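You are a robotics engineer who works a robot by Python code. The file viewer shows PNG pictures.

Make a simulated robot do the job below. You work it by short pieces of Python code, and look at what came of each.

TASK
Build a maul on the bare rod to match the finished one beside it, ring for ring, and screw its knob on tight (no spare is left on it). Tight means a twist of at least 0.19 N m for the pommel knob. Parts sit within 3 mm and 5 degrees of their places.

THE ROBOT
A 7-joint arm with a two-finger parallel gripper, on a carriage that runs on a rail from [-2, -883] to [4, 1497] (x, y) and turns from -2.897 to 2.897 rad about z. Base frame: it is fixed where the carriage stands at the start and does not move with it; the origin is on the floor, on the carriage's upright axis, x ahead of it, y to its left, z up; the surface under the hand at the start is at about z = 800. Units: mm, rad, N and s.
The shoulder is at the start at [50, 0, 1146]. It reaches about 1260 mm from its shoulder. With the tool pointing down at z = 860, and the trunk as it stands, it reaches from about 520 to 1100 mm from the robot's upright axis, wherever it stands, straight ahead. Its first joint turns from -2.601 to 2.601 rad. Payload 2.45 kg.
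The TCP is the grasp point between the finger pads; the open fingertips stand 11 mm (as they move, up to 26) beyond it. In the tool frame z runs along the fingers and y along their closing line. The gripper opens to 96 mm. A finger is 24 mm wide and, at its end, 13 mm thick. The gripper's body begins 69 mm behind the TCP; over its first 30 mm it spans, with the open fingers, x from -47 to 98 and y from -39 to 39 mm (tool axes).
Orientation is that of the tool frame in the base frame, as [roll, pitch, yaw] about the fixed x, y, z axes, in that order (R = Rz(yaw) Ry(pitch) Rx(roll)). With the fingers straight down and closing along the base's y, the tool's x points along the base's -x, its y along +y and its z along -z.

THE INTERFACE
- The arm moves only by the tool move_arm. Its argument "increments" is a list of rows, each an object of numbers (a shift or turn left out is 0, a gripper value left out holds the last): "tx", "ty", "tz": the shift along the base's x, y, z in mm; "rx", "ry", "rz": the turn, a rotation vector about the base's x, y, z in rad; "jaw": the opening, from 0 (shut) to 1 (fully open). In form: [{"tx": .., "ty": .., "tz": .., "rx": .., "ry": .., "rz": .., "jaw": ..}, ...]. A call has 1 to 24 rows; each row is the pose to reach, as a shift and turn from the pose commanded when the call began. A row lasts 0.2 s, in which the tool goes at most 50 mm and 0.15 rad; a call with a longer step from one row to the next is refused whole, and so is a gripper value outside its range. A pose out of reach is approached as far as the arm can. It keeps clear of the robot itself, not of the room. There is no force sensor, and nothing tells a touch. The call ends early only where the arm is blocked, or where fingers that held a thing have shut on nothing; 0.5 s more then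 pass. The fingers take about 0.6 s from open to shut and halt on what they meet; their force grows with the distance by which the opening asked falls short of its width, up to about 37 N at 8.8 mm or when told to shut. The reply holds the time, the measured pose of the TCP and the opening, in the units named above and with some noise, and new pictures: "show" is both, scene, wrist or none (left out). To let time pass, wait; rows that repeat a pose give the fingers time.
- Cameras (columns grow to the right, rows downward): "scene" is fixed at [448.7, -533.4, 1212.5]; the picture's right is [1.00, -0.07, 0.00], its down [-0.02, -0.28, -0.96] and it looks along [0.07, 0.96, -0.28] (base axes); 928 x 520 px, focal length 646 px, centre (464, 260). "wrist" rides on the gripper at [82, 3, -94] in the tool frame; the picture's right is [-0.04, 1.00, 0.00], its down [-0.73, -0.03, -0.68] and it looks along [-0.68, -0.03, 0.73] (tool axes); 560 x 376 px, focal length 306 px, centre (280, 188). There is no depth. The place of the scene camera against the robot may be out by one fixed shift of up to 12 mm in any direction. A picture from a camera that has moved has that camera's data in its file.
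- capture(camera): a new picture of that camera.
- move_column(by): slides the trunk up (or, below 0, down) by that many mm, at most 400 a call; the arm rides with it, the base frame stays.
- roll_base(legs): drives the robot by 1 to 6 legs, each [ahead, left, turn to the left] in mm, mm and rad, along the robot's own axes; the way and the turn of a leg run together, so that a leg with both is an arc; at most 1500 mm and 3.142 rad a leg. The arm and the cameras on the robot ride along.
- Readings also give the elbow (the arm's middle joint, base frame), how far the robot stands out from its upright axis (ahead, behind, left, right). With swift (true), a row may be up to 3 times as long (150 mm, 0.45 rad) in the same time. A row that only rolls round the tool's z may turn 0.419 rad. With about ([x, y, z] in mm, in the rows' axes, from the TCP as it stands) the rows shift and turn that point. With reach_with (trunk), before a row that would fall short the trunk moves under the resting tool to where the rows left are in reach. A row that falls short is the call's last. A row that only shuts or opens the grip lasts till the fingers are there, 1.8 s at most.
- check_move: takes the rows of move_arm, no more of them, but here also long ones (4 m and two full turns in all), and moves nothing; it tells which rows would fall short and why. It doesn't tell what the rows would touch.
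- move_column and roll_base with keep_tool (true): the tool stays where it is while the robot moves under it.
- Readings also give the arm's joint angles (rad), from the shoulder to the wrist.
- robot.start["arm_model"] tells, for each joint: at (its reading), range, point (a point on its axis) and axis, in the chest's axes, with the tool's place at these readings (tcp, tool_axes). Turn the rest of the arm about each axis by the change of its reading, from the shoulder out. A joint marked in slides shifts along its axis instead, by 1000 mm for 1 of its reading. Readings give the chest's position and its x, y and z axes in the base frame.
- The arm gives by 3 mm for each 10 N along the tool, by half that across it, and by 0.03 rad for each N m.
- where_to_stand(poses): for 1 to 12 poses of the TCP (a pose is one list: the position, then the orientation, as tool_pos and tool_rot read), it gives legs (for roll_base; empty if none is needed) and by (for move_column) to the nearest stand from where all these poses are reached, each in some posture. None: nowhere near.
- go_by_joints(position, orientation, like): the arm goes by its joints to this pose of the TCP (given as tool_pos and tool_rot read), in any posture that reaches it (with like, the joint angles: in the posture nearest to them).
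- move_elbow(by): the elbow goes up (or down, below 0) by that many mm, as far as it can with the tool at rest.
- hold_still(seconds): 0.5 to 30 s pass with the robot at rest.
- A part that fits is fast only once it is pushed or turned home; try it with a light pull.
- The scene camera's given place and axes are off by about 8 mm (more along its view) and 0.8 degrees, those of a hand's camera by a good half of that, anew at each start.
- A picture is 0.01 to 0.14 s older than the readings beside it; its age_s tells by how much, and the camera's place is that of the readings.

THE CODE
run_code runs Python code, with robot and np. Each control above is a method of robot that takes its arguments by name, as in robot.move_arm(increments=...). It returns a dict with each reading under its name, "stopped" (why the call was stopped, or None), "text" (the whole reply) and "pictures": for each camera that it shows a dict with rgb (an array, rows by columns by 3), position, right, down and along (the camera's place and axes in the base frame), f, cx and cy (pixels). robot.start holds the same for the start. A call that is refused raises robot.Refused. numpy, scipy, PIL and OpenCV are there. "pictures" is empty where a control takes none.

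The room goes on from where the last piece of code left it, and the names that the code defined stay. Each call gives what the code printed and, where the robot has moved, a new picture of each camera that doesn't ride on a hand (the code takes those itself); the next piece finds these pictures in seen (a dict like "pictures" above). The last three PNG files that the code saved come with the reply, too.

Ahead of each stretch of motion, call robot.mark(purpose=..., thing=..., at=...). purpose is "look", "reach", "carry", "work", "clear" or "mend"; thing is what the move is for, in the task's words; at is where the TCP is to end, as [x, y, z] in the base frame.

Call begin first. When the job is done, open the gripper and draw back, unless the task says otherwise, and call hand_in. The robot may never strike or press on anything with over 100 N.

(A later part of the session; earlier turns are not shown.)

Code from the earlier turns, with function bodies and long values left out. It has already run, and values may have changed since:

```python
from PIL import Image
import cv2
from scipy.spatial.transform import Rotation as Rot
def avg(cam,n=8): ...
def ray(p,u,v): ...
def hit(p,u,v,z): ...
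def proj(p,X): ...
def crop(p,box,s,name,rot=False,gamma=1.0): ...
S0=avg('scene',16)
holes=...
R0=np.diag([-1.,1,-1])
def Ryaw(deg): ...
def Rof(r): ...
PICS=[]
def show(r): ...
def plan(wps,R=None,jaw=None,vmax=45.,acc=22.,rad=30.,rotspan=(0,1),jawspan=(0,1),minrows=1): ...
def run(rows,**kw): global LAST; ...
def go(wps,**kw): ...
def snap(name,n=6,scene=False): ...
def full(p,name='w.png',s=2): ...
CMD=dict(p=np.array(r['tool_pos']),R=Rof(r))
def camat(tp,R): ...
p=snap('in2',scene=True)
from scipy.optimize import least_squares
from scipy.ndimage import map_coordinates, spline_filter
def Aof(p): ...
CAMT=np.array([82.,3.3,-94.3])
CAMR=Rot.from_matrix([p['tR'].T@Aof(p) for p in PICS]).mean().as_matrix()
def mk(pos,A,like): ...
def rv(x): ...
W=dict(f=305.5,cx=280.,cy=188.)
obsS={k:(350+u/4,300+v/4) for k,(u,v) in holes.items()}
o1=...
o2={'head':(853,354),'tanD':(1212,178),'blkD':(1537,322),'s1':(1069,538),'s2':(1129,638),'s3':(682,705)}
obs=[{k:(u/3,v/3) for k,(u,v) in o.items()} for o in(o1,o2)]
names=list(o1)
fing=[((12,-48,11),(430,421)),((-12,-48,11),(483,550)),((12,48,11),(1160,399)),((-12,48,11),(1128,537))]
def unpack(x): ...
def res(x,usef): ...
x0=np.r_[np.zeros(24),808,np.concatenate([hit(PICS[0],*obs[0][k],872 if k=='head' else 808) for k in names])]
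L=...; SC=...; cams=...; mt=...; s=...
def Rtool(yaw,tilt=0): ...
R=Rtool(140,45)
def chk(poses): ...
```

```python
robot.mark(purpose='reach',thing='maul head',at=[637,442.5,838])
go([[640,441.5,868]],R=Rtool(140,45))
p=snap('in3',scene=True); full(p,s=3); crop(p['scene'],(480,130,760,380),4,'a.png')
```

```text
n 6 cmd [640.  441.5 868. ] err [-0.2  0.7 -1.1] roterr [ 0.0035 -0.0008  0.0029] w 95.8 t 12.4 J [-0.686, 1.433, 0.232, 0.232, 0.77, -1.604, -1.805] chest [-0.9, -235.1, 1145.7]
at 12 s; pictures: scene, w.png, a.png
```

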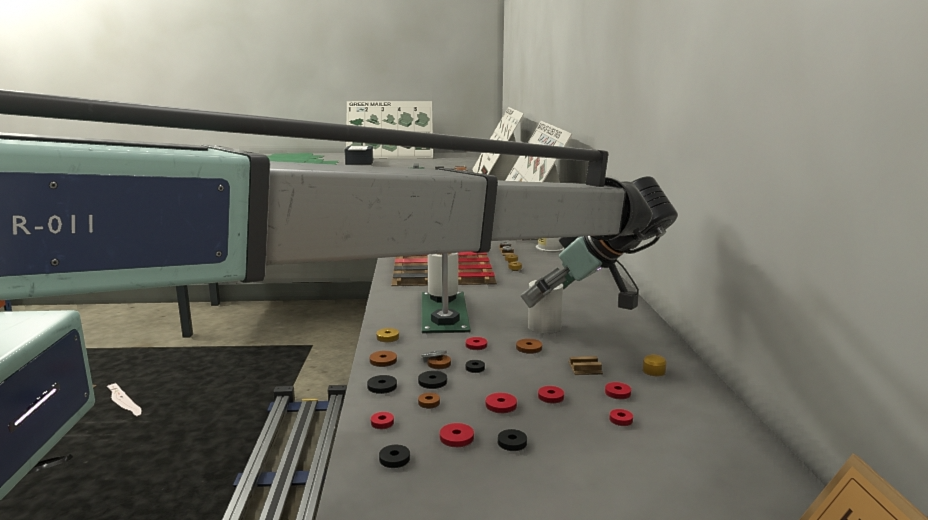

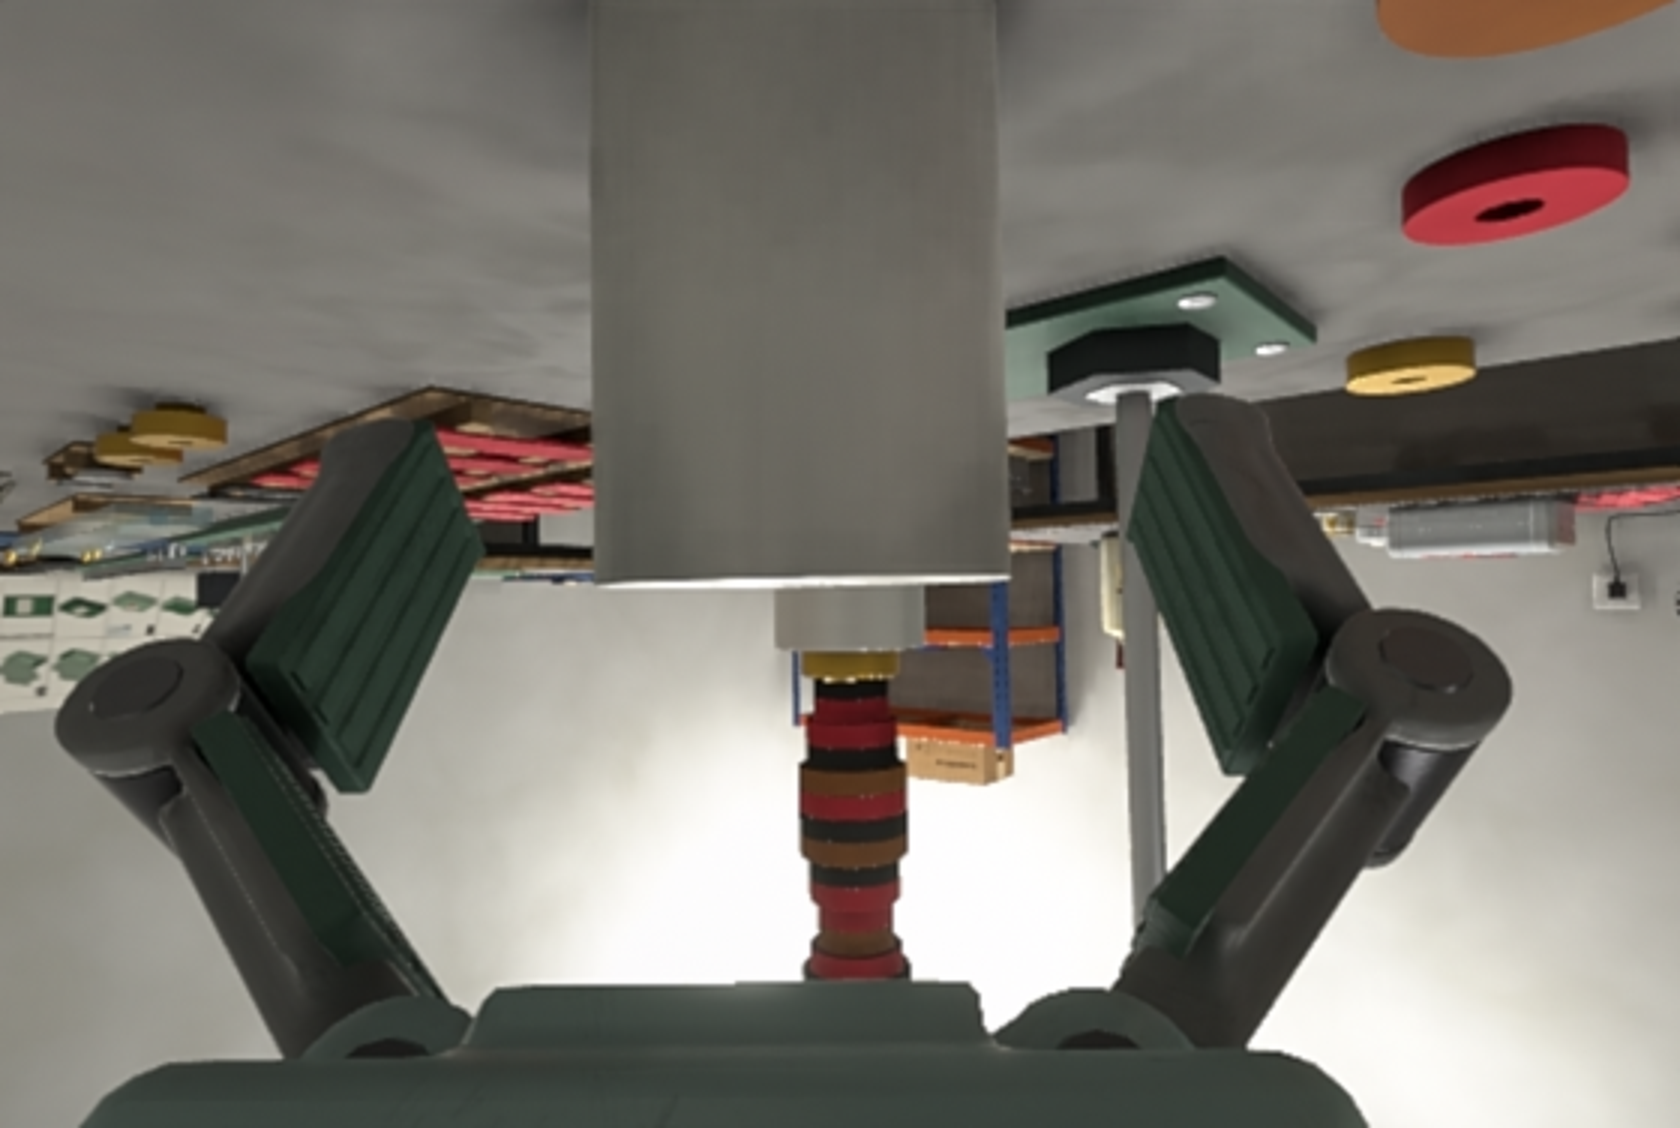

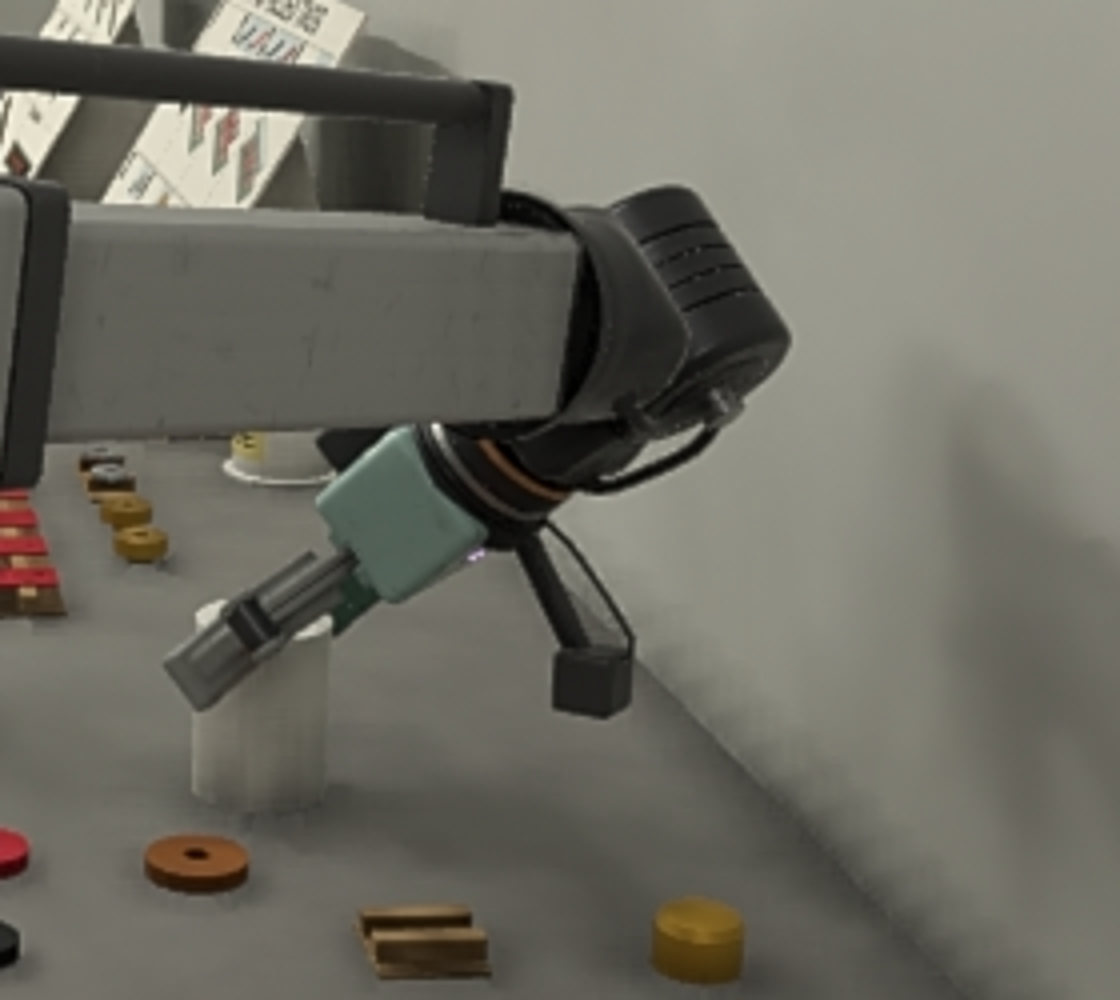

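```python
def samp(p,uv):
    if 'spl' not in p: p['spl']=[spline_filter(p['rgbf'][...,c],3) for c in range(3)]
    uv=np.asarray(uv); co=[uv[...,1]-0.5,uv[...,0]-0.5]
    return np.stack([map_coordinates(s,co,order=3,prefilter=False,mode='mirror') for s in p['spl']],-1)
LUM=np.array([.299,.587,.114])
def edges(p,q,nrm,k=2.5,sign=0,thr=4,chroma=0.6):
    t=np.arange(-k-.5,k+.501,0.1); c=samp(p,q[:,None]+t[None,:,None]*nrm[:,None])
    g=c[:,10:]-c[:,:-10]; t=t[5:-5]; gl=g@LUM; gc=np.linalg.norm(g-gl[...,None],axis=-1)*chroma
    m=np.hypot(gl,gc) if sign==0 else sign*gl
    i=m.argmax(1); ok=(i>0)&(i<len(t)-1)&(m.max(1)>thr); i=np.clip(i,1,len(t)-2); a=np.arange(len(q))
    den=m[a,i-1]-2*m[a,i]+m[a,i+1]; off=t[i]+0.1*np.clip(0.5*(m[a,i-1]-m[a,i+1])/np.where(den==0,1,den),-1,1)
    e=q+off[:,None]*nrm; H,Wd=p['rgb'].shape[:2]
    ok&=(e[:,0]>2)&(e[:,0]<Wd-2)&(e[:,1]>2)&(e[:,1]<H-2)
    return e,ok
def circ(C,r,a,B=None):
    d=np.c_[np.cos(a),np.sin(a),0*a]*r
    return np.asarray(C)+(d if B is None else d@B.T)
def arc(p,c,C,r,side,n=24,B=None,span=75,**kw):
    d=c['position']-C; d=d if B is None else B.T@d; a0=np.arctan2(d[1],d[0])
    a={'near':a0+np.radians(np.linspace(-span,span,n)),'far':a0+np.pi+np.radians(np.linspace(-span,span,n)),'all':np.linspace(0,2*np.pi,n,endpoint=False)}[side]
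    q=proj(c,circ(C,r,a,B)); t=proj(c,circ(C,r,a+1e-3,B))-q; nr=np.c_[t[:,1],-t[:,0]]; nr/=np.linalg.norm(nr,axis=1)[:,None]
    nr*=np.sign(((proj(c,circ(C,r*1.01,a,B))-q)*nr).sum(1))[:,None]
    e,ok=edges(p,q,nr,**kw); return e[ok]
def sil(p,c,xy,r,z0,z1,n=20,sides=(-1,1),**kw):
    d=c['position'][:2]-xy; a0=np.arctan2(d[1],d[0]); da=np.arccos(r/np.linalg.norm(d)); out=[]
    for sg in sides:
        o=np.array([np.cos(a0+sg*da),np.sin(a0+sg*da),0]); X=np.c_[np.tile(xy,(n,1)),np.linspace(z0,z1,n)]+o*r
        q=proj(c,X); t=q[-1]-q[0]; nr=np.array([t[1],-t[0]])/np.linalg.norm(t); nr*=np.sign((proj(c,X[0]+o)-q[0])@nr)
        e,ok=edges(p,q,np.tile(nr,(n,1)),**kw); out.append(e[ok])
    return np.concatenate(out)
def rays(c,e): return c['along']+np.outer((e[:,0]-c['cx'])/c['f'],c['right'])+np.outer((e[:,1]-c['cy'])/c['f'],c['down'])
def rcirc(c,e,C,r,nz=np.array([0,0,1.])):
    d=rays(c,e); o=c['position']-C; dn=d@nz; t=-(o@nz)/dn; X=o+d*t[:,None]; rho=np.linalg.norm(X,axis=1); u=X/rho[:,None]
    g=[t/c['f']*((u@c[k])-(u*d).sum(1)*(c[k]@nz)/dn) for k in('right','down')]
    return (rho-r)/np.hypot(*g)
def rcyl(c,e,C,r,nz=np.array([0,0,1.])):
    d=rays(c,e); o=np.r_[C,0][:3]-c['position']; m=np.cross(d,nz); ml=np.linalg.norm(m,axis=1); m/=ml[:,None]
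    op=o-nz*(o@nz); t=(d@op)/ml**2
    return (np.abs(m@o)-r)/(t/c['f']*np.hypot(m@c['right'],m@c['down']))
def overlay(p,pts,box=None,s=3,name='w.png',curves=(),rot=False,gamma=1):
    H,Wd=p['rgb'].shape[:2]; box=box or (0,0,Wd,H)
    im=cv2.resize((255*(p['rgb'][box[1]:box[3],box[0]:box[2]]/255.)**gamma).astype(np.uint8),None,fx=s,fy=s,interpolation=cv2.INTER_CUBIC)
    for L_,col in((pts,(0,255,255)),(curves,(255,255,0))):
        for e in L_:
            for u,v in e: cv2.circle(im,(int(((u-box[0])*s-.5)*16),int(((v-box[1])*s-.5)*16)),18,col,-1,cv2.LINE_AA,4)
    Image.fromarray(im[::-1,::-1] if rot else im).save(name)
SIZE={'brass':36,'tanA':40,'blkA':40,'redA':28,'blkB':34,'tanB':34,'blkC':40,'tanC':28,'redB':40,'redC':34,'blkD':28,'redD':40,'blkE':34,'tanD':40,'redE':34,'redF':34,'redG':28}
G=dict(mt=mt.copy(),mr=s.x[3:6].copy(),st=s.x[6:9].copy(),sr=s.x[9:12].copy(),ztop=np.array([805.4]),th=np.array([8.]),rh=np.array([5.2]),dil=np.zeros(2),
       head=np.array([637,442.5,872.2]),headR=np.array([28.,5.2]),rod=np.array([471.,469.]),rodR=np.array([4.75]),model=np.array([471.,579.]))
for k in holes: G[k]=(L[k] if k in L else hit(SC,*obsS[k],805.4))[:2].copy()
def pose(p,g=None):
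    g=g or G; d=g.get('d_'+p['name'],np.zeros(6))
    if 'R0' not in p:
        p['R0']=Rot.from_matrix([p['tR'],Aof(p)@CAMR.T]).mean().as_matrix(); p['t0']=(p['tp']+p['position']-p['R0']@CAMT)/2
    return p['t0']+d[:3],rv(d[3:])@p['R0']
def cam(p,g=None):
    g=g or G
    if 'name' not in p: return mk(S0['position']+g['st'],rv(g['sr'])@A_S0,S0)
    t,R=pose(p,g); return mk(t+R@g['mt'],R@rv(g['mr'])@CAMR,W)
A_S0=Aof(S0)
G['d_in1']=s.x[12:18].copy();G['d_in2']=s.x[18:24].copy();G['d_in3']=np.zeros(6)
OBS={}
def obs_ring(p,k,kk=2.5):
    c=cam(p); r=SIZE[k]/2; z=G['ztop'][0]; sc=int('name' not in p); out=[]
    e=arc(p,c,np.r_[G[k],z],r,'far',14,k=kk); out.append((e,lambda c,e,g,k=k,r=r,sc=sc:rcirc(c,e,np.r_[g[k],g['ztop']],r)-g['dil'][sc]))
    e=arc(p,c,np.r_[G[k],z-G['th'][0]],r,'near',12,k=kk,sign=1,span=60); out.append((e,lambda c,e,g,k=k,r=r,sc=sc:rcirc(c,e,np.r_[g[k],g['ztop']-g['th']],r)-g['dil'][sc]))
    return out
def obs_headtop(p,kk=2.5):
    c=cam(p); return [(arc(p,c,G['head'],G['headR'][0],'all',36,k=kk,sign=-1),lambda c,e,g:rcirc(c,e,g['head'],g['headR'][0]))]
def obs_cyl(p,k,rk,z0,z1,kk=2.5,n=12,**kw):
    return [(sil(p,cam(p),G[k][:2],G[rk][0],z0,z1,n,k=kk,**kw),lambda c,e,g:rcyl(c,e,g[k][:2],g[rk][0]))]
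PRI=dict(mt=(mt.copy(),np.array([.6,.4,1.])),mr=(np.zeros(3),0.006),st=(np.zeros(3),12),sr=(np.zeros(3),0.012),dil=(np.zeros(2),0.3))
def solve(keys,pics,sig=0.5,verbose=True):
    sz=[len(G[k]) for k in keys]; ix=np.r_[0,np.cumsum(sz)]; x0=np.concatenate([G[k] for k in keys])
    def gg(x):
        g=dict(G); g.update({k:x[ix[i]:ix[i+1]] for i,k in enumerate(keys)}); return g
    def f(x):
        g=gg(x); r=[]
        for n in pics:
            p,ob=OBS[n]; c=cam(p,g)
            for e,fn in ob:
                if len(e): d=fn(c,e,g); r.append(np.sign(d)*np.sqrt(np.log1p((d/0.4)**2))*0.4/sig)
        for i,k in enumerate(keys):
            if k in PRI: r.append((g[k]-PRI[k][0])/PRI[k][1])
            elif k.startswith('d_'): r.append(g[k]/np.array([.5,.5,.5,.001,.001,.001]))
            else: r.append((g[k]-x0[ix[i]:ix[i+1]])/10)
        return np.concatenate(r)
    s=least_squares(f,x0,x_scale='jac',max_nfev=25); G.update(gg(s.x)); sd=np.sqrt(np.diag(np.linalg.inv(s.jac.T@s.jac)))
    if verbose:
        print('rms',round(np.sqrt(np.mean(s.fun**2))*sig,3),len(s.fun))
        for i,k in enumerate(keys): print(' ',k,G[k].round(4 if k in('mr','sr') or k[:2]=='d_' else 2).tolist(),'+-',sd[ix[i]:ix[i+1]].round(3).tolist())
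P1,P2,P3=PICS
def build(kk):
    OBS['S']=(S0,sum([obs_ring(S0,k,min(kk,1.5)) for k in SIZE if k not in('brass','tanB')],[])+obs_headtop(S0,1.5)+obs_cyl(S0,'rod','rodR',830,860,1.5))
    OBS['in1']=(P1,sum([obs_ring(P1,k,min(kk,1.5)) for k in o1 if k in SIZE],[])+obs_headtop(P1,kk))
    OBS['in2']=(P2,obs_ring(P2,'tanD',kk)+obs_ring(P2,'blkD',kk)+obs_headtop(P2,kk)+obs_cyl(P2,'rod','rodR',825,915,kk)+obs_cyl(P2,'model','headR',825,885,kk+1))
    OBS['in3']=(P3,obs_ring(P3,'redC',kk*1.5)+obs_cyl(P3,'head','headR',845,868,kk*2)+obs_cyl(P3,'rod','rodR',925,970,kk*1.5)+obs_cyl(P3,'model','headR',873,890,kk*2))
build(2.5)
for n,f in(('in1','a.png'),('in2','b.png'),('in3','w.png')): overlay(OBS[n][0],[e for e,_ in OBS[n][1]],s=2,name=f)
```

```text
at 12 s; pictures: a.png, b.png, w.png
```

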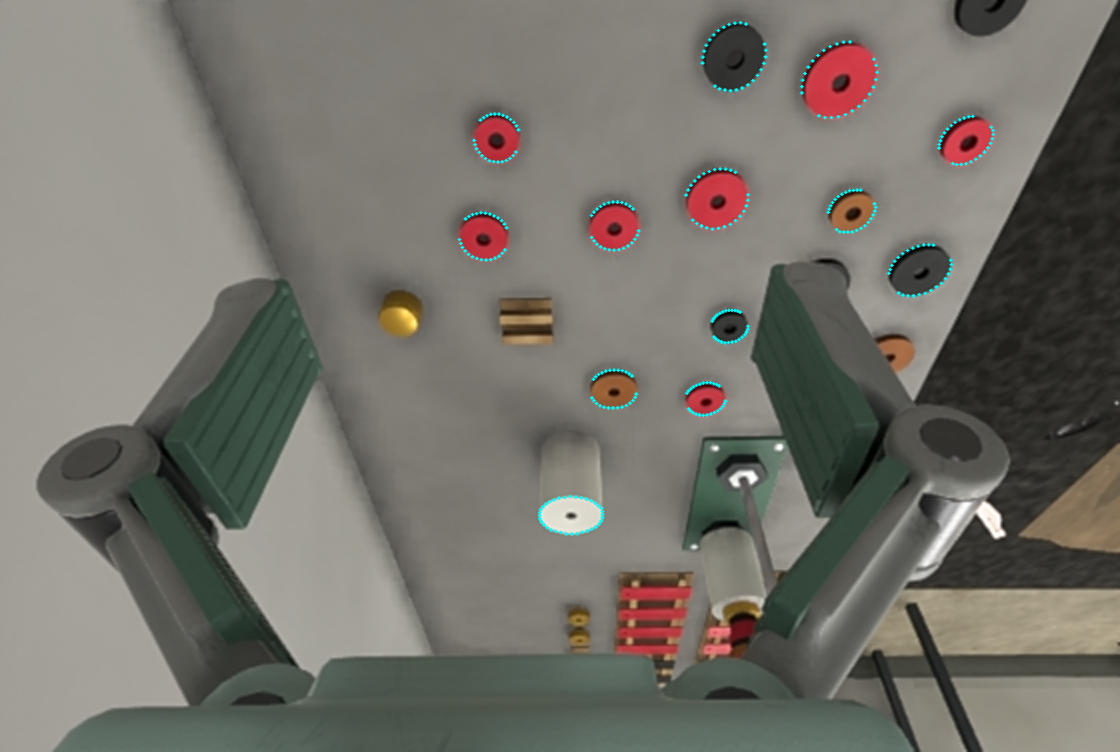

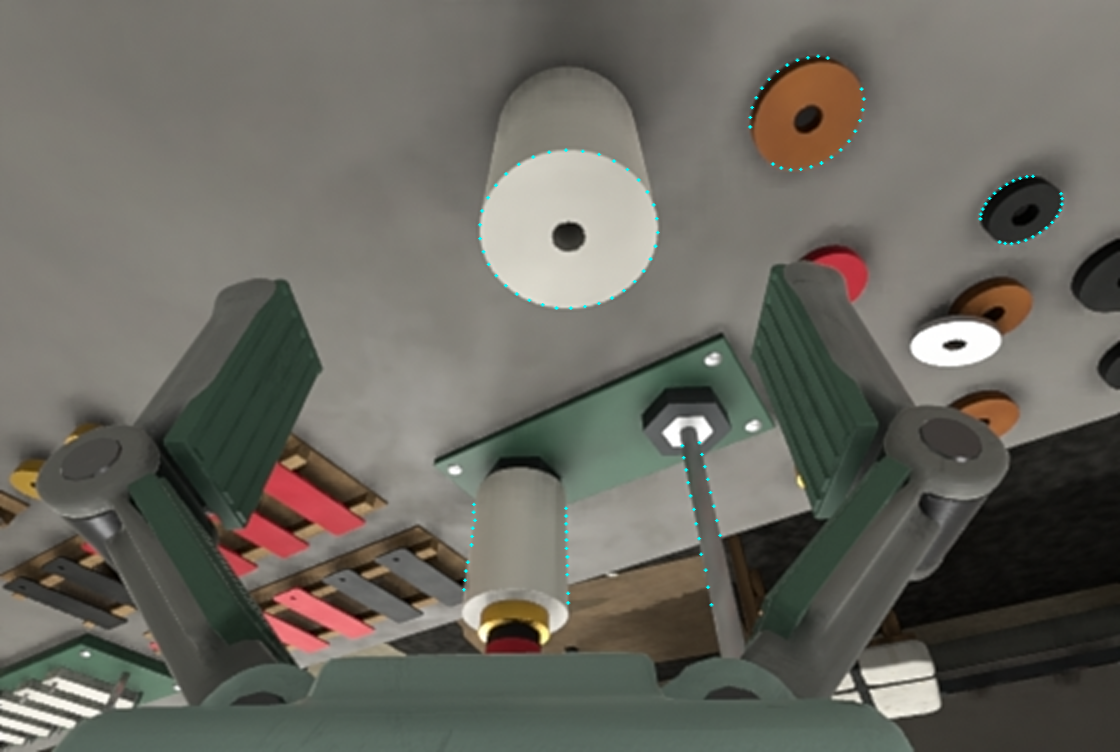

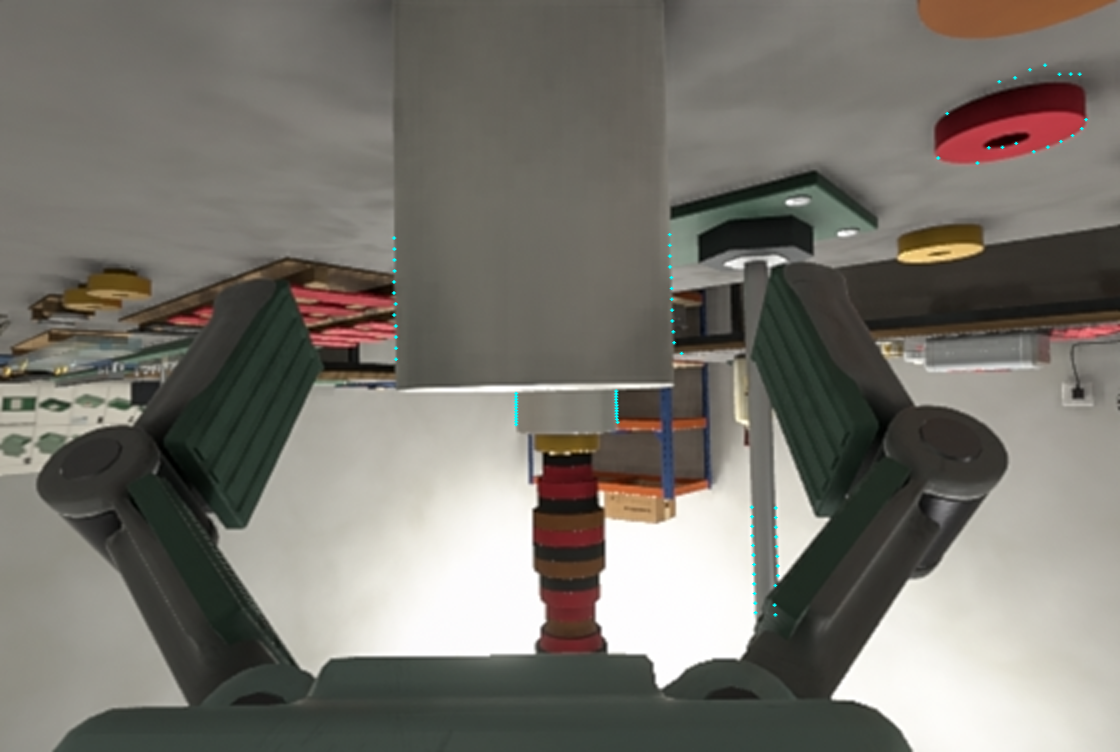

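```python
G['d_in3']=np.array([0,0,-3.,0,0,0])
PRI['mt']=(mt.copy(),np.array([1.5,.4,3.]))
def build(kk):
    OBS['S']=(S0,sum([obs_ring(S0,k,min(kk,1.5)) for k in SIZE if k not in('brass','tanB')],[])+obs_headtop(S0,1.5)+obs_cyl(S0,'rod','rodR',830,860,1.5))
    OBS['in1']=(P1,sum([obs_ring(P1,k,min(kk,1.5)) for k in o1 if k in SIZE],[])+obs_headtop(P1,kk))
    OBS['in2']=(P2,obs_ring(P2,'tanD',kk)+obs_ring(P2,'blkD',kk)+obs_headtop(P2,kk)+obs_cyl(P2,'rod','rodR',825,915,kk)+obs_cyl(P2,'model','headR',825,885,kk+1))
    OBS['in3']=(P3,obs_ring(P3,'redC',kk*1.5)+obs_cyl(P3,'head','headR',845,868,kk*2)+obs_cyl(P3,'rod','rodR',925,955,kk*1.5)+obs_cyl(P3,'model','headR',873,890,kk*2)
       +[(arc(P3,cam(P3),G['head'],G['headR'][0],'near',12,span=50,k=5,sign=-1),lambda c,e,g:rcirc(c,e,g['head'],g['headR'][0]))][:0])
keys=['mt','mr','st','sr','ztop','th','dil','head','headR','rod','rodR','model','d_in1','d_in2','d_in3']+[k for k in SIZE if k not in('brass','tanB')]
build(2.5); solve(keys,list(OBS),verbose=False); build(1.5); solve(keys,list(OBS))
a=np.linspace(0,6.28,60)
overlay(P3,[e for e,_ in OBS['in3'][1]],s=2,curves=[proj(cam(P3),circ(G['head'],G['headR'][0],a))])
```

```text
rms 0.146 1094
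  mt [79.74, 9.07, -93.5] +- [0.975, 0.389, 0.983]
  mr [0.0002, -0.0019, 0.002] +- [0.001, 0.002, 0.002]
  st [-12.58, -15.12, -2.06] +- [1.908, 2.092, 1.465]
  sr [0.0035, -0.0008, 0.0059] +- [0.001, 0.001, 0.002]
  ztop [808.52] +- [1.023]
  th [7.72] +- [0.159]
  dil [-0.37, -0.27] +- [0.051, 0.058]
  head [638.27, 442.02, 875.4] +- [0.8, 0.568, 0.968]
  headR [27.36, 5.2] +- [0.116, 10.0]
  rod [483.24, 463.6] +- [0.827, 0.583]
  rodR [4.63] +- [0.073]
  model [475.78, 576.0] +- [1.255, 1.092]
  d_in1 [-0.0655, 0.1455, 0.1594, 0.0004, -0.0, 0.0005] +- [0.471, 0.474, 0.447, 0.001, 0.001, 0.001]
  d_in2 [0.0141, -0.2174, 0.0632, -0.0, 0.0003, 0.0006] +- [0.43, 0.401, 0.409, 0.001, 0.001, 0.001]
  d_in3 [0.0749, 0.0988, -0.2205, -0.0009, 0.0001, -0.001] +- [0.429, 0.411, 0.431, 0.001, 0.001, 0.001]
  tanA [377.23, 327.98] +- [0.769, 0.824]
  blkA [379.81, 247.06] +- [0.672, 0.723]
  redA [385.12, 152.02] +- [0.685, 0.782]
  blkB [402.45, 75.51] +- [0.754, 0.909]
  blkC [448.31, 255.94] +- [0.674, 0.744]
  tanC [442.33, 197.6] +- [0.615, 0.715]
  redB [473.2, 113.78] +- [0.617, 0.809]
  redC [518.67, 373.66] +- [0.72, 0.596]
  blkD [509.95, 293.42] +- [0.622, 0.635]
  redD [533.91, 185.6] +- [0.592, 0.723]
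  blkE [536.04, 98.81] +- [0.607, 0.844]
  tanD [598.74, 358.9] +- [0.698, 0.604]
  redE [601.71, 203.02] +- [0.636, 0.734]
  redF [692.21, 207.68] +- [0.757, 0.814]
  redG [675.73, 139.55] +- [0.715, 0.878]
at 12 s; pictures: w.png
```

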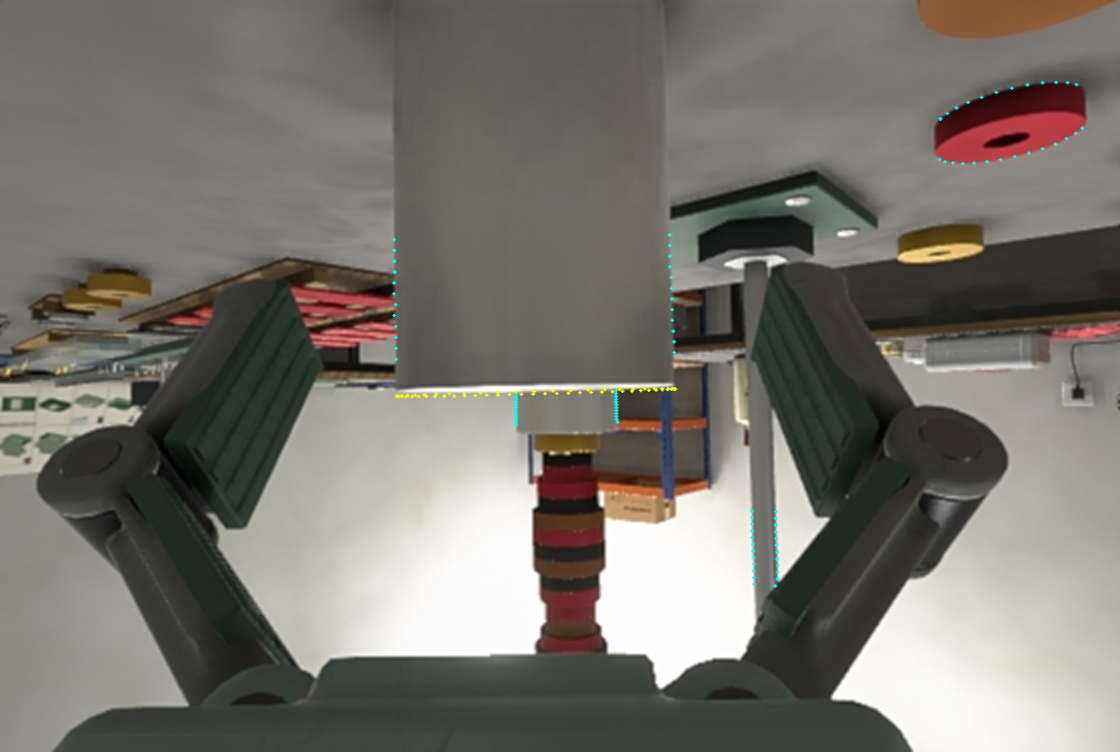

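```python
for k in('s1','s2','s3'): G[k]=L[k]+[0,0,2.5]
G['rod']=np.array([472.,469]); G['model']=np.array([472.,579])
def obs_pt(k,uv): return [(np.array([uv]),lambda c,e,g:proj(c,g[k])-e[0])]*2
def build2(kk):
    build(kk)
    OBS['S'][1].extend(obs_pt('s1',obsS['s1'])+obs_pt('s2',obsS['s2'])+obs_cyl(S0,'rod','rodR',870,915,2.,sign=1)+obs_cyl(S0,'model','headR',835,885,2.,sign=-1))
    for n,o in zip(('in1','in2'),obs): OBS[n][1].extend(sum([obs_pt(k,o[k]) for k in('s1','s2','s3')],[]))
    OBS['in1'][1].extend(obs_cyl(P1,'rod','rodR',835,880,1.5))
    q=np.c_[np.linspace(225,310,10),np.full(10,193.)]; e,ok=edges(P3,q,np.tile([0,1.],(10,1)),k=3,sign=1)
    OBS['in3'][1].extend(obs_pt('s1',(1197/3,301/3))+obs_pt('s2',(1271/3,349/3))+[(e[ok],lambda c,e,g:rtop(c,e,g['head'],g['headR'][0]))])
def rtop(c,e,C,r,nz=np.array([0,0,1.])):
    d=rays(c,e); o=c['position']-C; dp=d-np.outer(d@nz,nz); op=o-nz*(o@nz)
    a=(dp**2).sum(1); b=dp@op; t=(-b-np.sqrt(np.maximum(b*b-a*(op@op-r*r),0)))/a
    return (o@nz+t*(d@nz))*c['f']/t
keys+=['s1','s2','s3']
build2(2.5); solve(keys,list(OBS),verbose=False); build2(1.5); solve(keys,list(OBS))
overlay(S0,[e for e,_ in OBS['S'][1]],box=(380,160,600,380),s=5)
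```

```text
rms 0.147 1233
  mt [79.03, 8.96, -93.48] +- [0.91, 0.387, 0.942]
  mr [0.0013, -0.0024, -0.0025] +- [0.001, 0.001, 0.002]
  st [-10.02, -14.51, -2.76] +- [1.672, 2.058, 1.405]
  sr [0.0035, -0.0013, 0.0097] +- [0.001, 0.001, 0.002]
  ztop [808.33] +- [1.001]
  th [7.76] +- [0.157]
  dil [-0.38, -0.29] +- [0.05, 0.057]
  head [637.06, 442.77, 875.01] +- [0.731, 0.547, 0.926]
  headR [27.53, 5.2] +- [0.092, 10.0]
  rod [472.91, 466.65] +- [0.681, 0.571]
  rodR [4.87] +- [0.061]
  model [473.14, 576.78] +- [0.823, 0.787]
  d_in1 [0.0893, 0.033, -0.1603, -0.0, -0.0001, -0.0] +- [0.463, 0.472, 0.44, 0.001, 0.001, 0.001]
  d_in2 [-0.022, 0.0592, 0.3479, 0.0001, 0.0006, -0.0004] +- [0.426, 0.397, 0.404, 0.001, 0.001, 0.001]
  d_in3 [-0.0508, -0.0661, -0.1812, 0.0001, -0.0006, 0.0003] +- [0.424, 0.407, 0.428, 0.001, 0.001, 0.001]
  tanA [376.79, 327.32] +- [0.727, 0.763]
  blkA [379.65, 246.52] +- [0.653, 0.67]
  redA [385.33, 151.59] +- [0.668, 0.74]
  blkB [402.91, 75.25] +- [0.736, 0.878]
  blkC [448.06, 255.69] +- [0.65, 0.708]
  tanC [442.28, 197.39] +- [0.6, 0.681]
  redB [473.44, 113.77] +- [0.603, 0.78]
  redC [517.89, 373.62] +- [0.654, 0.566]
  blkD [509.36, 293.47] +- [0.599, 0.601]
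  redD [533.82, 185.81] +- [0.578, 0.698]
  blkE [536.28, 99.08] +- [0.595, 0.815]
  tanD [597.97, 359.35] +- [0.665, 0.584]
  redE [601.5, 203.52] +- [0.62, 0.707]
  redF [691.95, 208.6] +- [0.736, 0.775]
  redG [675.73, 140.41] +- [0.699, 0.839]
  s1 [502.57, 436.96, 806.92] +- [0.798, 0.607, 1.042]
  s2 [442.28, 437.51, 807.04] +- [0.794, 0.629, 1.066]
  s3 [501.32, 608.34, 805.82] +- [1.298, 1.498, 1.594]
at 12 s; pictures: w.png
```

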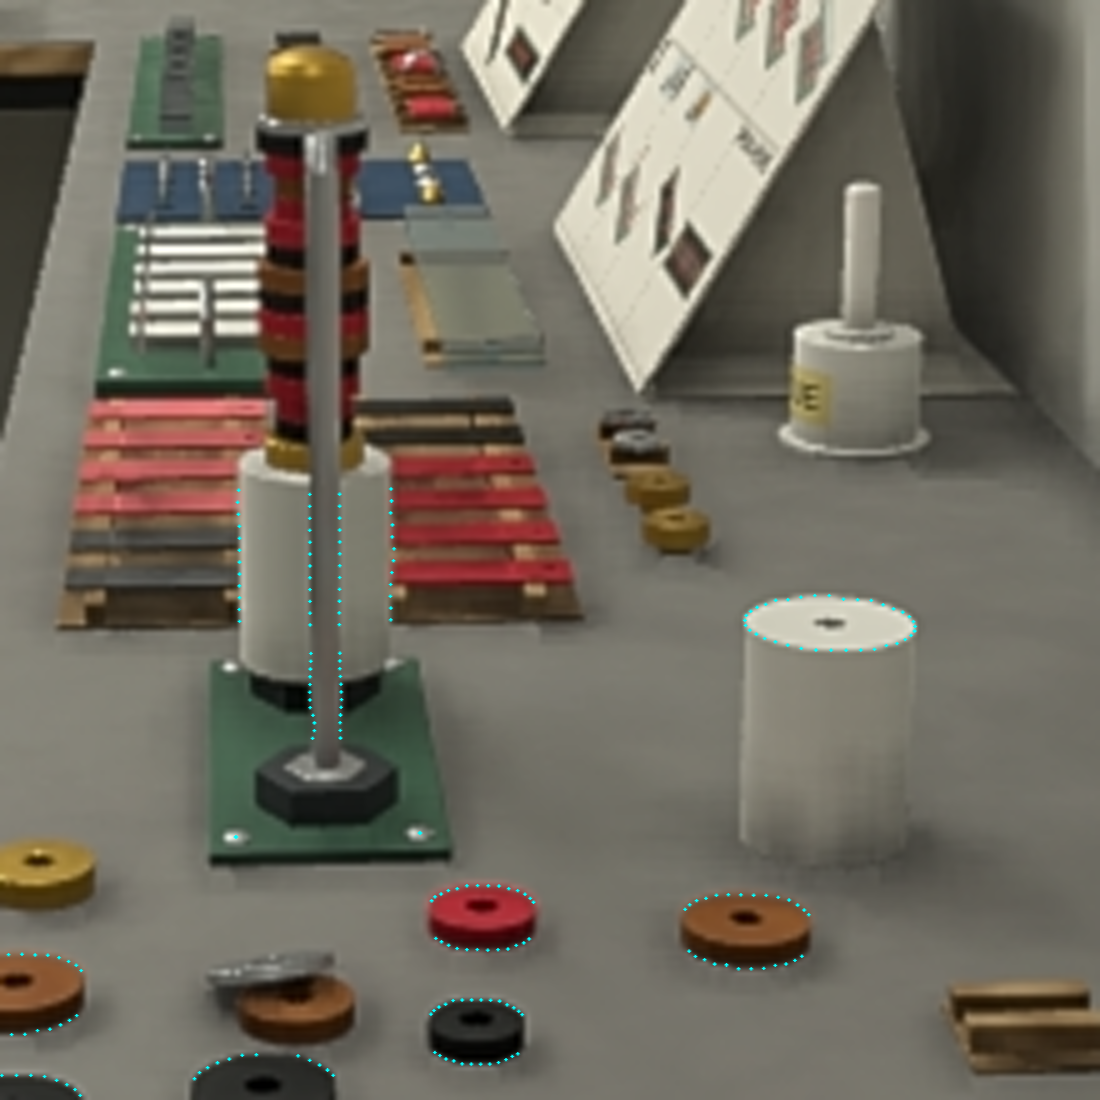

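```python
robot.mark(purpose='reach',thing='maul head',at=[637,442.5,836])
rows=plan([[637.1,442.4,836.5]]); rows.append(dict(rows[-1],jaw=44/96))
run(rows)
P4=snap('hg',scene=True); full(P4,s=3)
```

```text
n 3 cmd [637.1 442.4 836.5] err [ 0.  -1.6 -1.3] roterr [-0.0021  0.0025  0.0044] w 54.4 t 13.8 J [-0.688, 1.401, 0.234, 0.234, 0.768, -1.583, -1.822] chest [-0.9, -235.1, 1145.7]
at 14 s; pictures: scene, w.png
```

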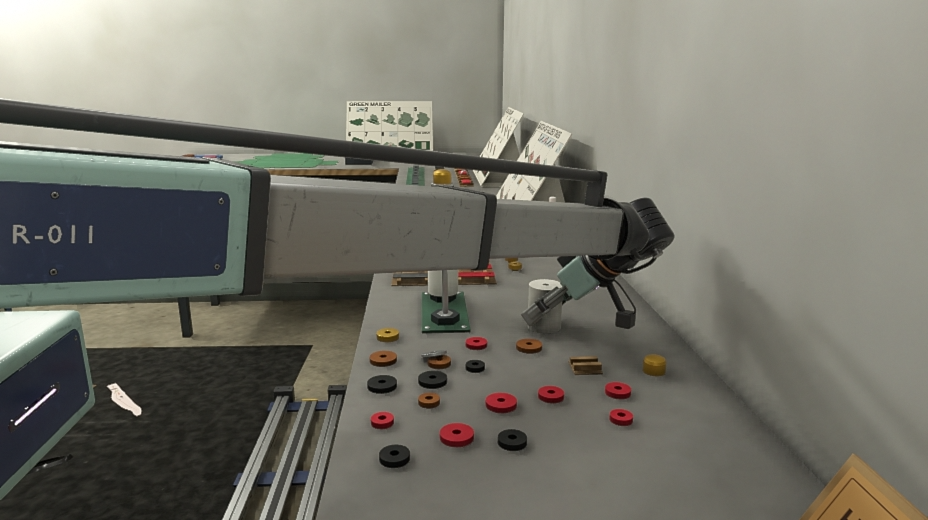

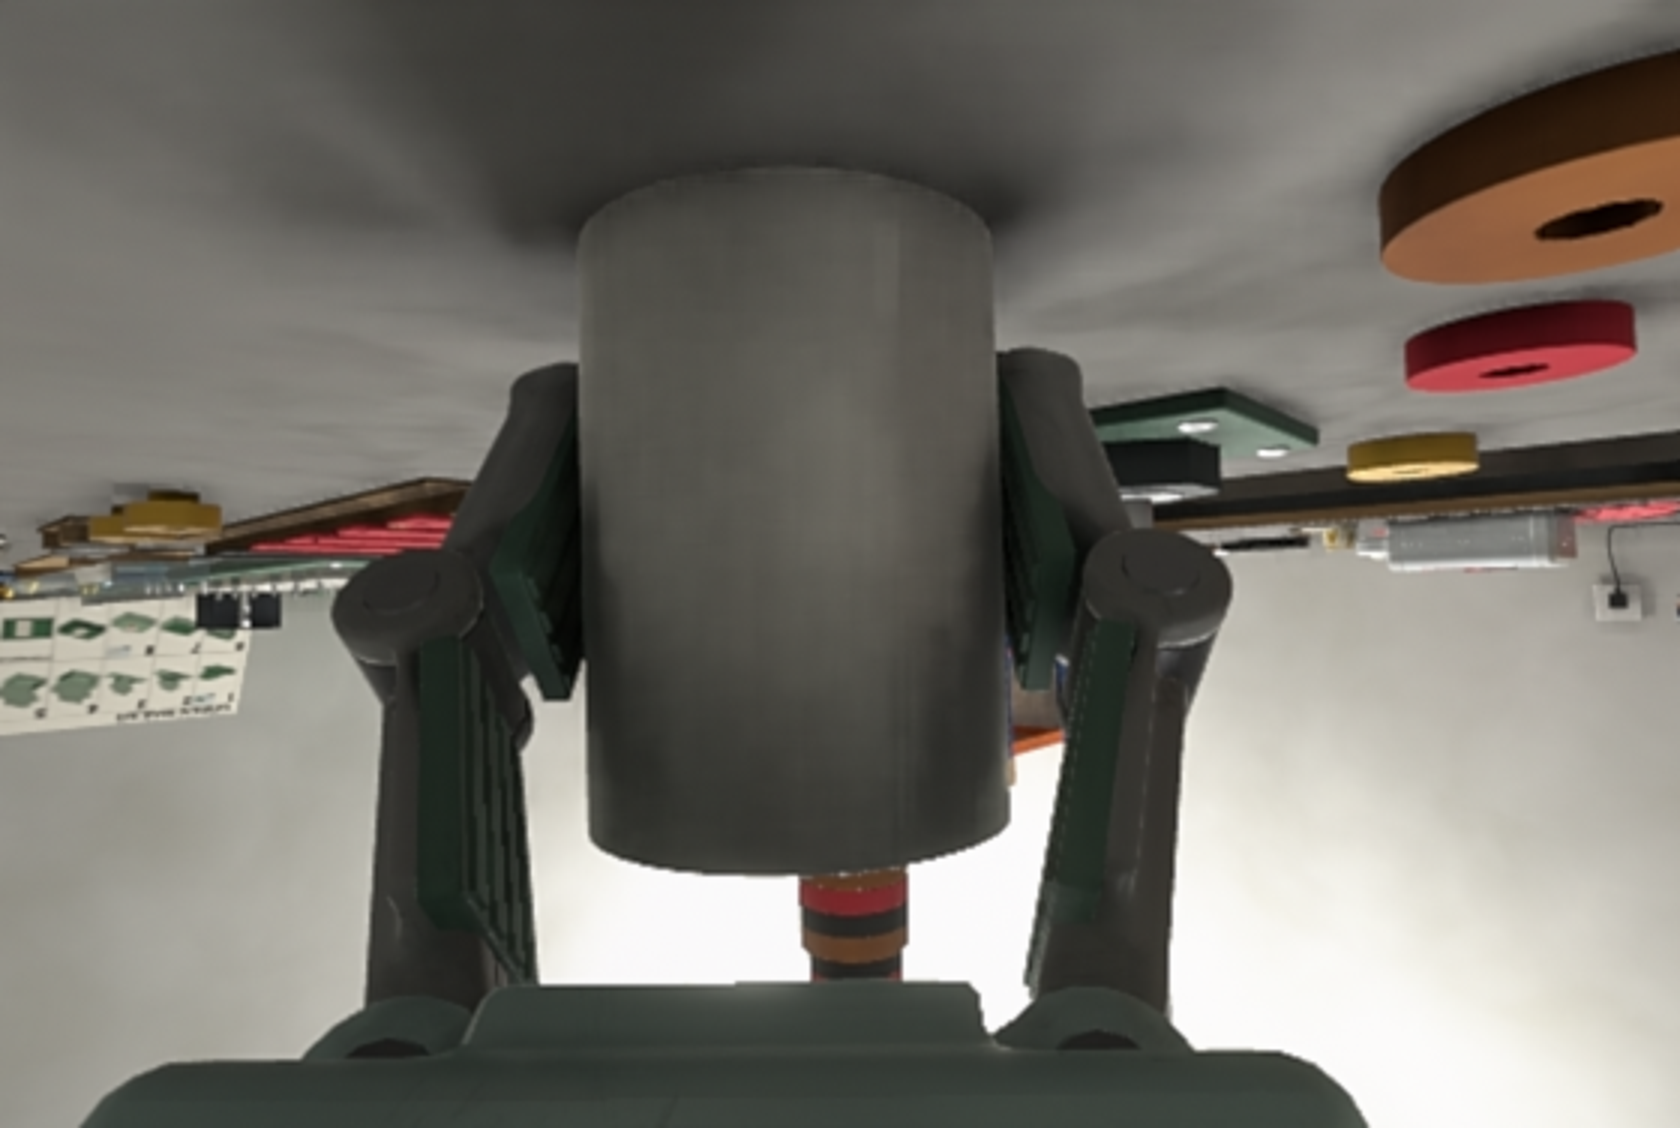

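```python
c=cam(S0); d=ray(c,443.8,186.5); print(c['position']+d*(466.7-c['position'][1])/d[1])
robot.mark(purpose='carry',thing='maul head',at=[473,466.7,853])
go([[637,442.4,900],[548,468,1088]],rad=60)
P5=snap('hc1',scene=True); full(P5,s=3)
```

```text
[ 472.11286466  466.7        1034.24584347]
n 8 cmd [ 548.  468. 1088.] err [-0.2  1.  -0.7] roterr [-0.0046  0.0007  0.0041] w 54.4 t 15.9 J [-0.778, 1.681, 0.206, 0.206, 0.791, -1.717, -1.56] chest [-0.8, -235.0, 1145.7]
at 16 s; pictures: scene, w.png
```

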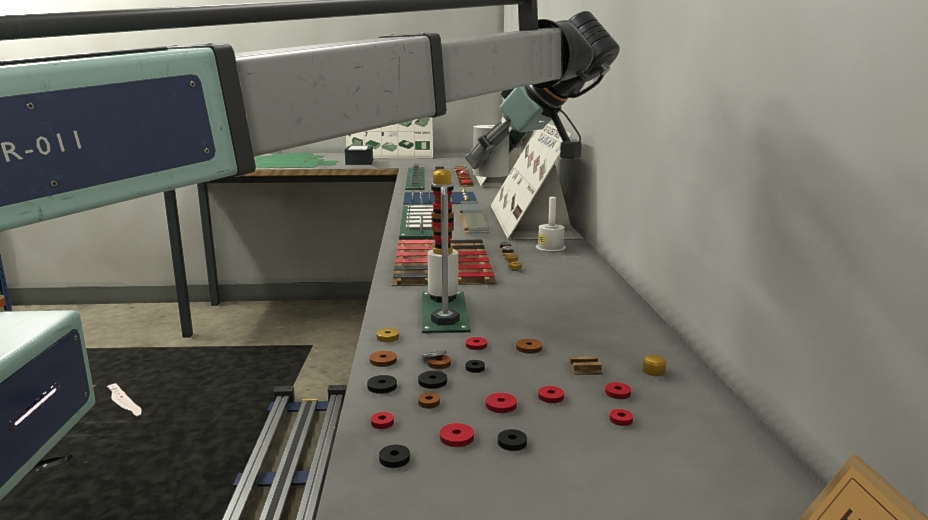

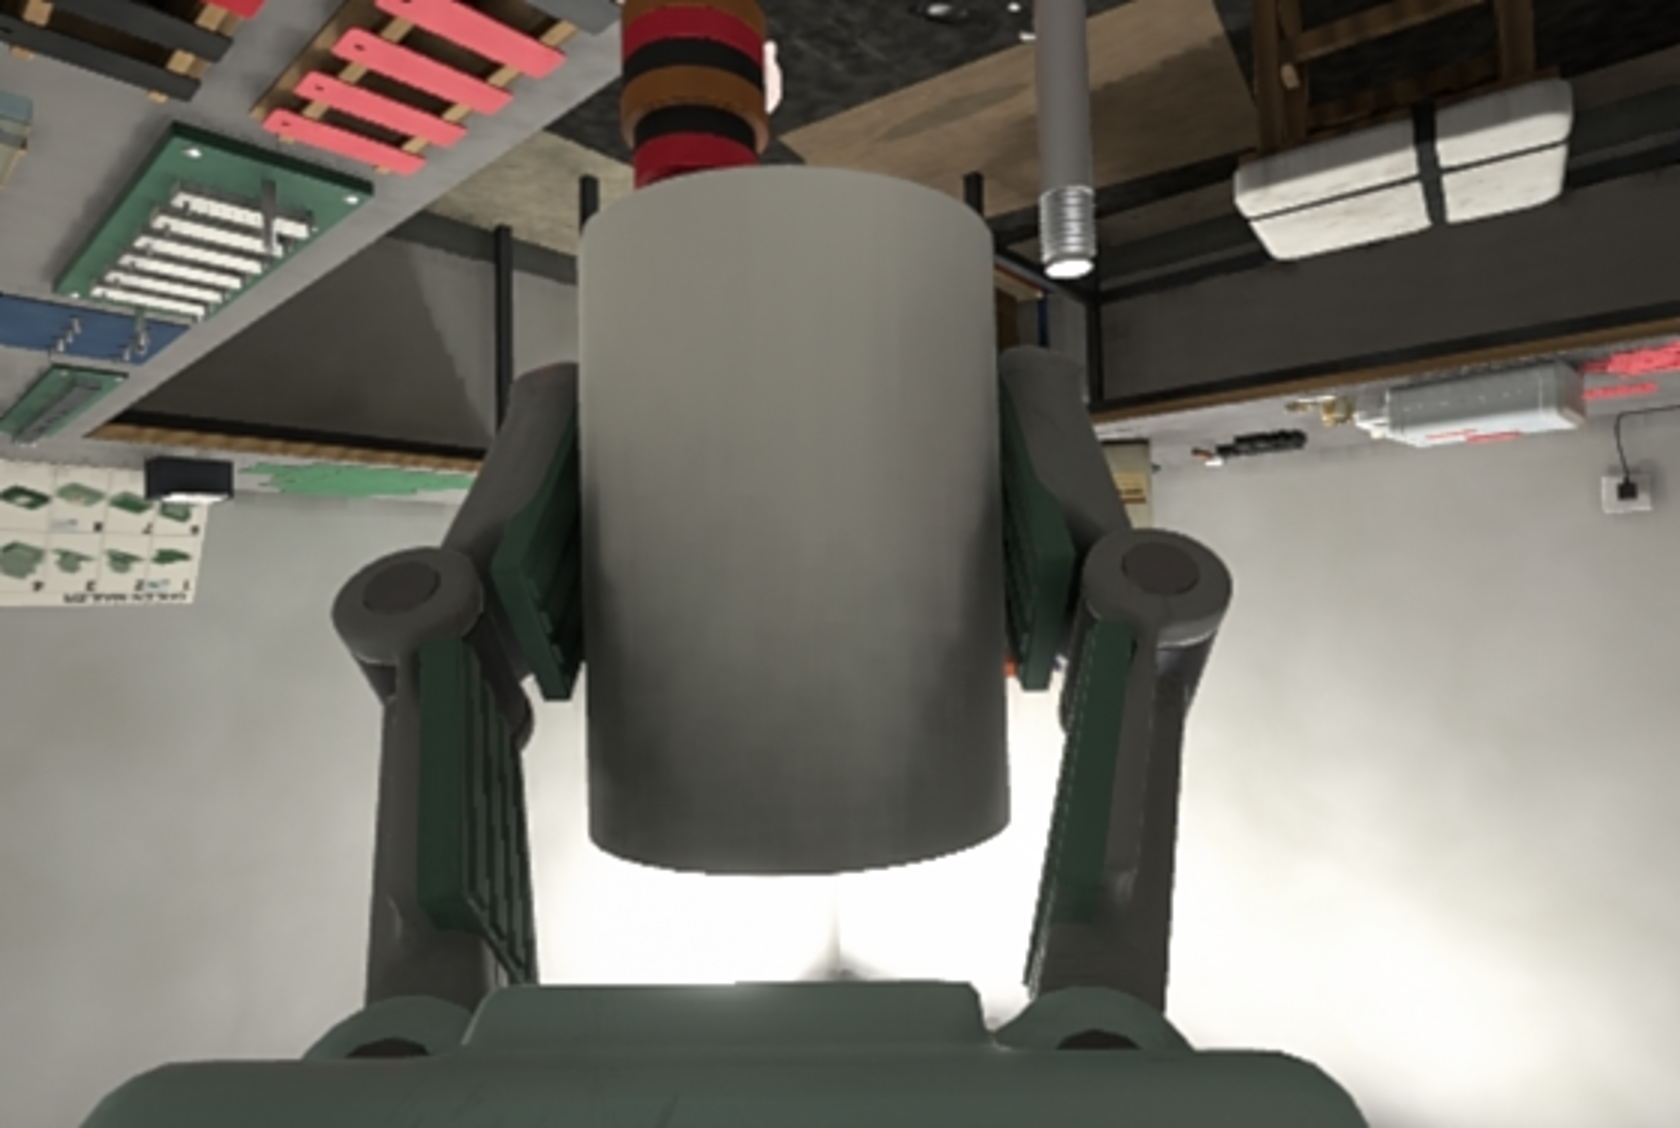

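```python
G['d_hg']=np.zeros(6); G['d_hc1']=np.zeros(6); G['tip']=np.array([1034.,4.2]); G['mz']=np.array([900.])
c=cam(P5); print(proj(c,np.r_[G['rod'],1034])*3)
crop(P5,(335,45,380,100),16,'a.png',rot=True)
def camT(g=None):
    g=g or G; return mk(g['mt'],rv(g['mr'])@CAMR,W)
def fit_head(p,x=None):
    # in a frame that is the tool's at the nominal slant
    Rn=Rtool(140,45); c=mk(Rn@G['mt'],Rn@rv(G['mr'])@CAMR,W); x=np.array([0,0,1.5,0,0]) if x is None else x; r=27.5
    for kk in(4,2):
        B=rv([x[3],x[4],0]); cl=mk(B.T@(c['position']-x[:3]),B.T@Aof(c),W)
        es=sil(p,cl,np.zeros(2),r,-35,35,30,k=kk); et=arc(p,cl,np.array([0,0,37.5]),r,'near',24,span=65,k=kk); eb=arc(p,cl,np.array([0,0,-37.5]),r,'near',24,span=65,k=kk)
        def f(x):
            nz=rv([x[3],x[4],0])[:,2]; return np.r_[rcyl(c,es,x[:3],r,nz),rcirc(c,et,x[:3]+37.5*nz,r,nz),rcirc(c,eb,x[:3]-37.5*nz,r,nz)]
        s=least_squares(f,x,loss='cauchy',f_scale=0.3,x_scale=[1,1,1,.02,.02]); x=s.x
    print('head in hand',x.round(4),'med',np.median(np.abs(s.fun)).round(2))
    return Rn.T@x[:3],Rn.T@rv([x[3],x[4],0])[:,2],[es,et,eb]
hC,hN,E=fit_head(P4); t,R=pose(P4); print(t+R@hC,R@hN)
hC,hN,E=fit_head(P5); t,R=pose(P5); print(t+R@hC,R@hN)
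overlay(P5,E,s=2)
for nm,p,C in(('head',P2,G['head']),('tanD',P2,np.r_[G['tanD'],G['ztop']]),('redB',P1,np.r_[G['redB'],G['ztop']])):
    e=arc(p,cam(p),C,5.2,'all',24,sign=1,k=2); s_=least_squares(lambda x:rcirc(cam(p),e,np.r_[x[:2],C[2]],x[2]),np.r_[C[:2],5]); print(nm,s_.x-np.r_[C[:2],0])
```

```text
[1064.07188918  264.9943599 ]
head in hand [-9.2200e-01  1.3377e+00  1.3323e+00  9.0000e-04 -3.0000e-04] med 0.28
[635.87564775 442.53390911 836.83928773] [1.17301753e-03 5.62822713e-04 9.99999154e-01]
head in hand [-0.8018  1.2496  1.2433 -0.0015 -0.0047] med 0.26
[ 546.04890305  470.64103999 1088.68846152] [-0.0039983   0.00472989  0.99998082]
head [-0.01024369  0.01406589  5.16285565]
tanD [0.05143727 0.0825329  5.18522049]
redB [-0.04283992 -0.04951838  5.0313971 ]
at 16 s; pictures: a.png, w.png
```

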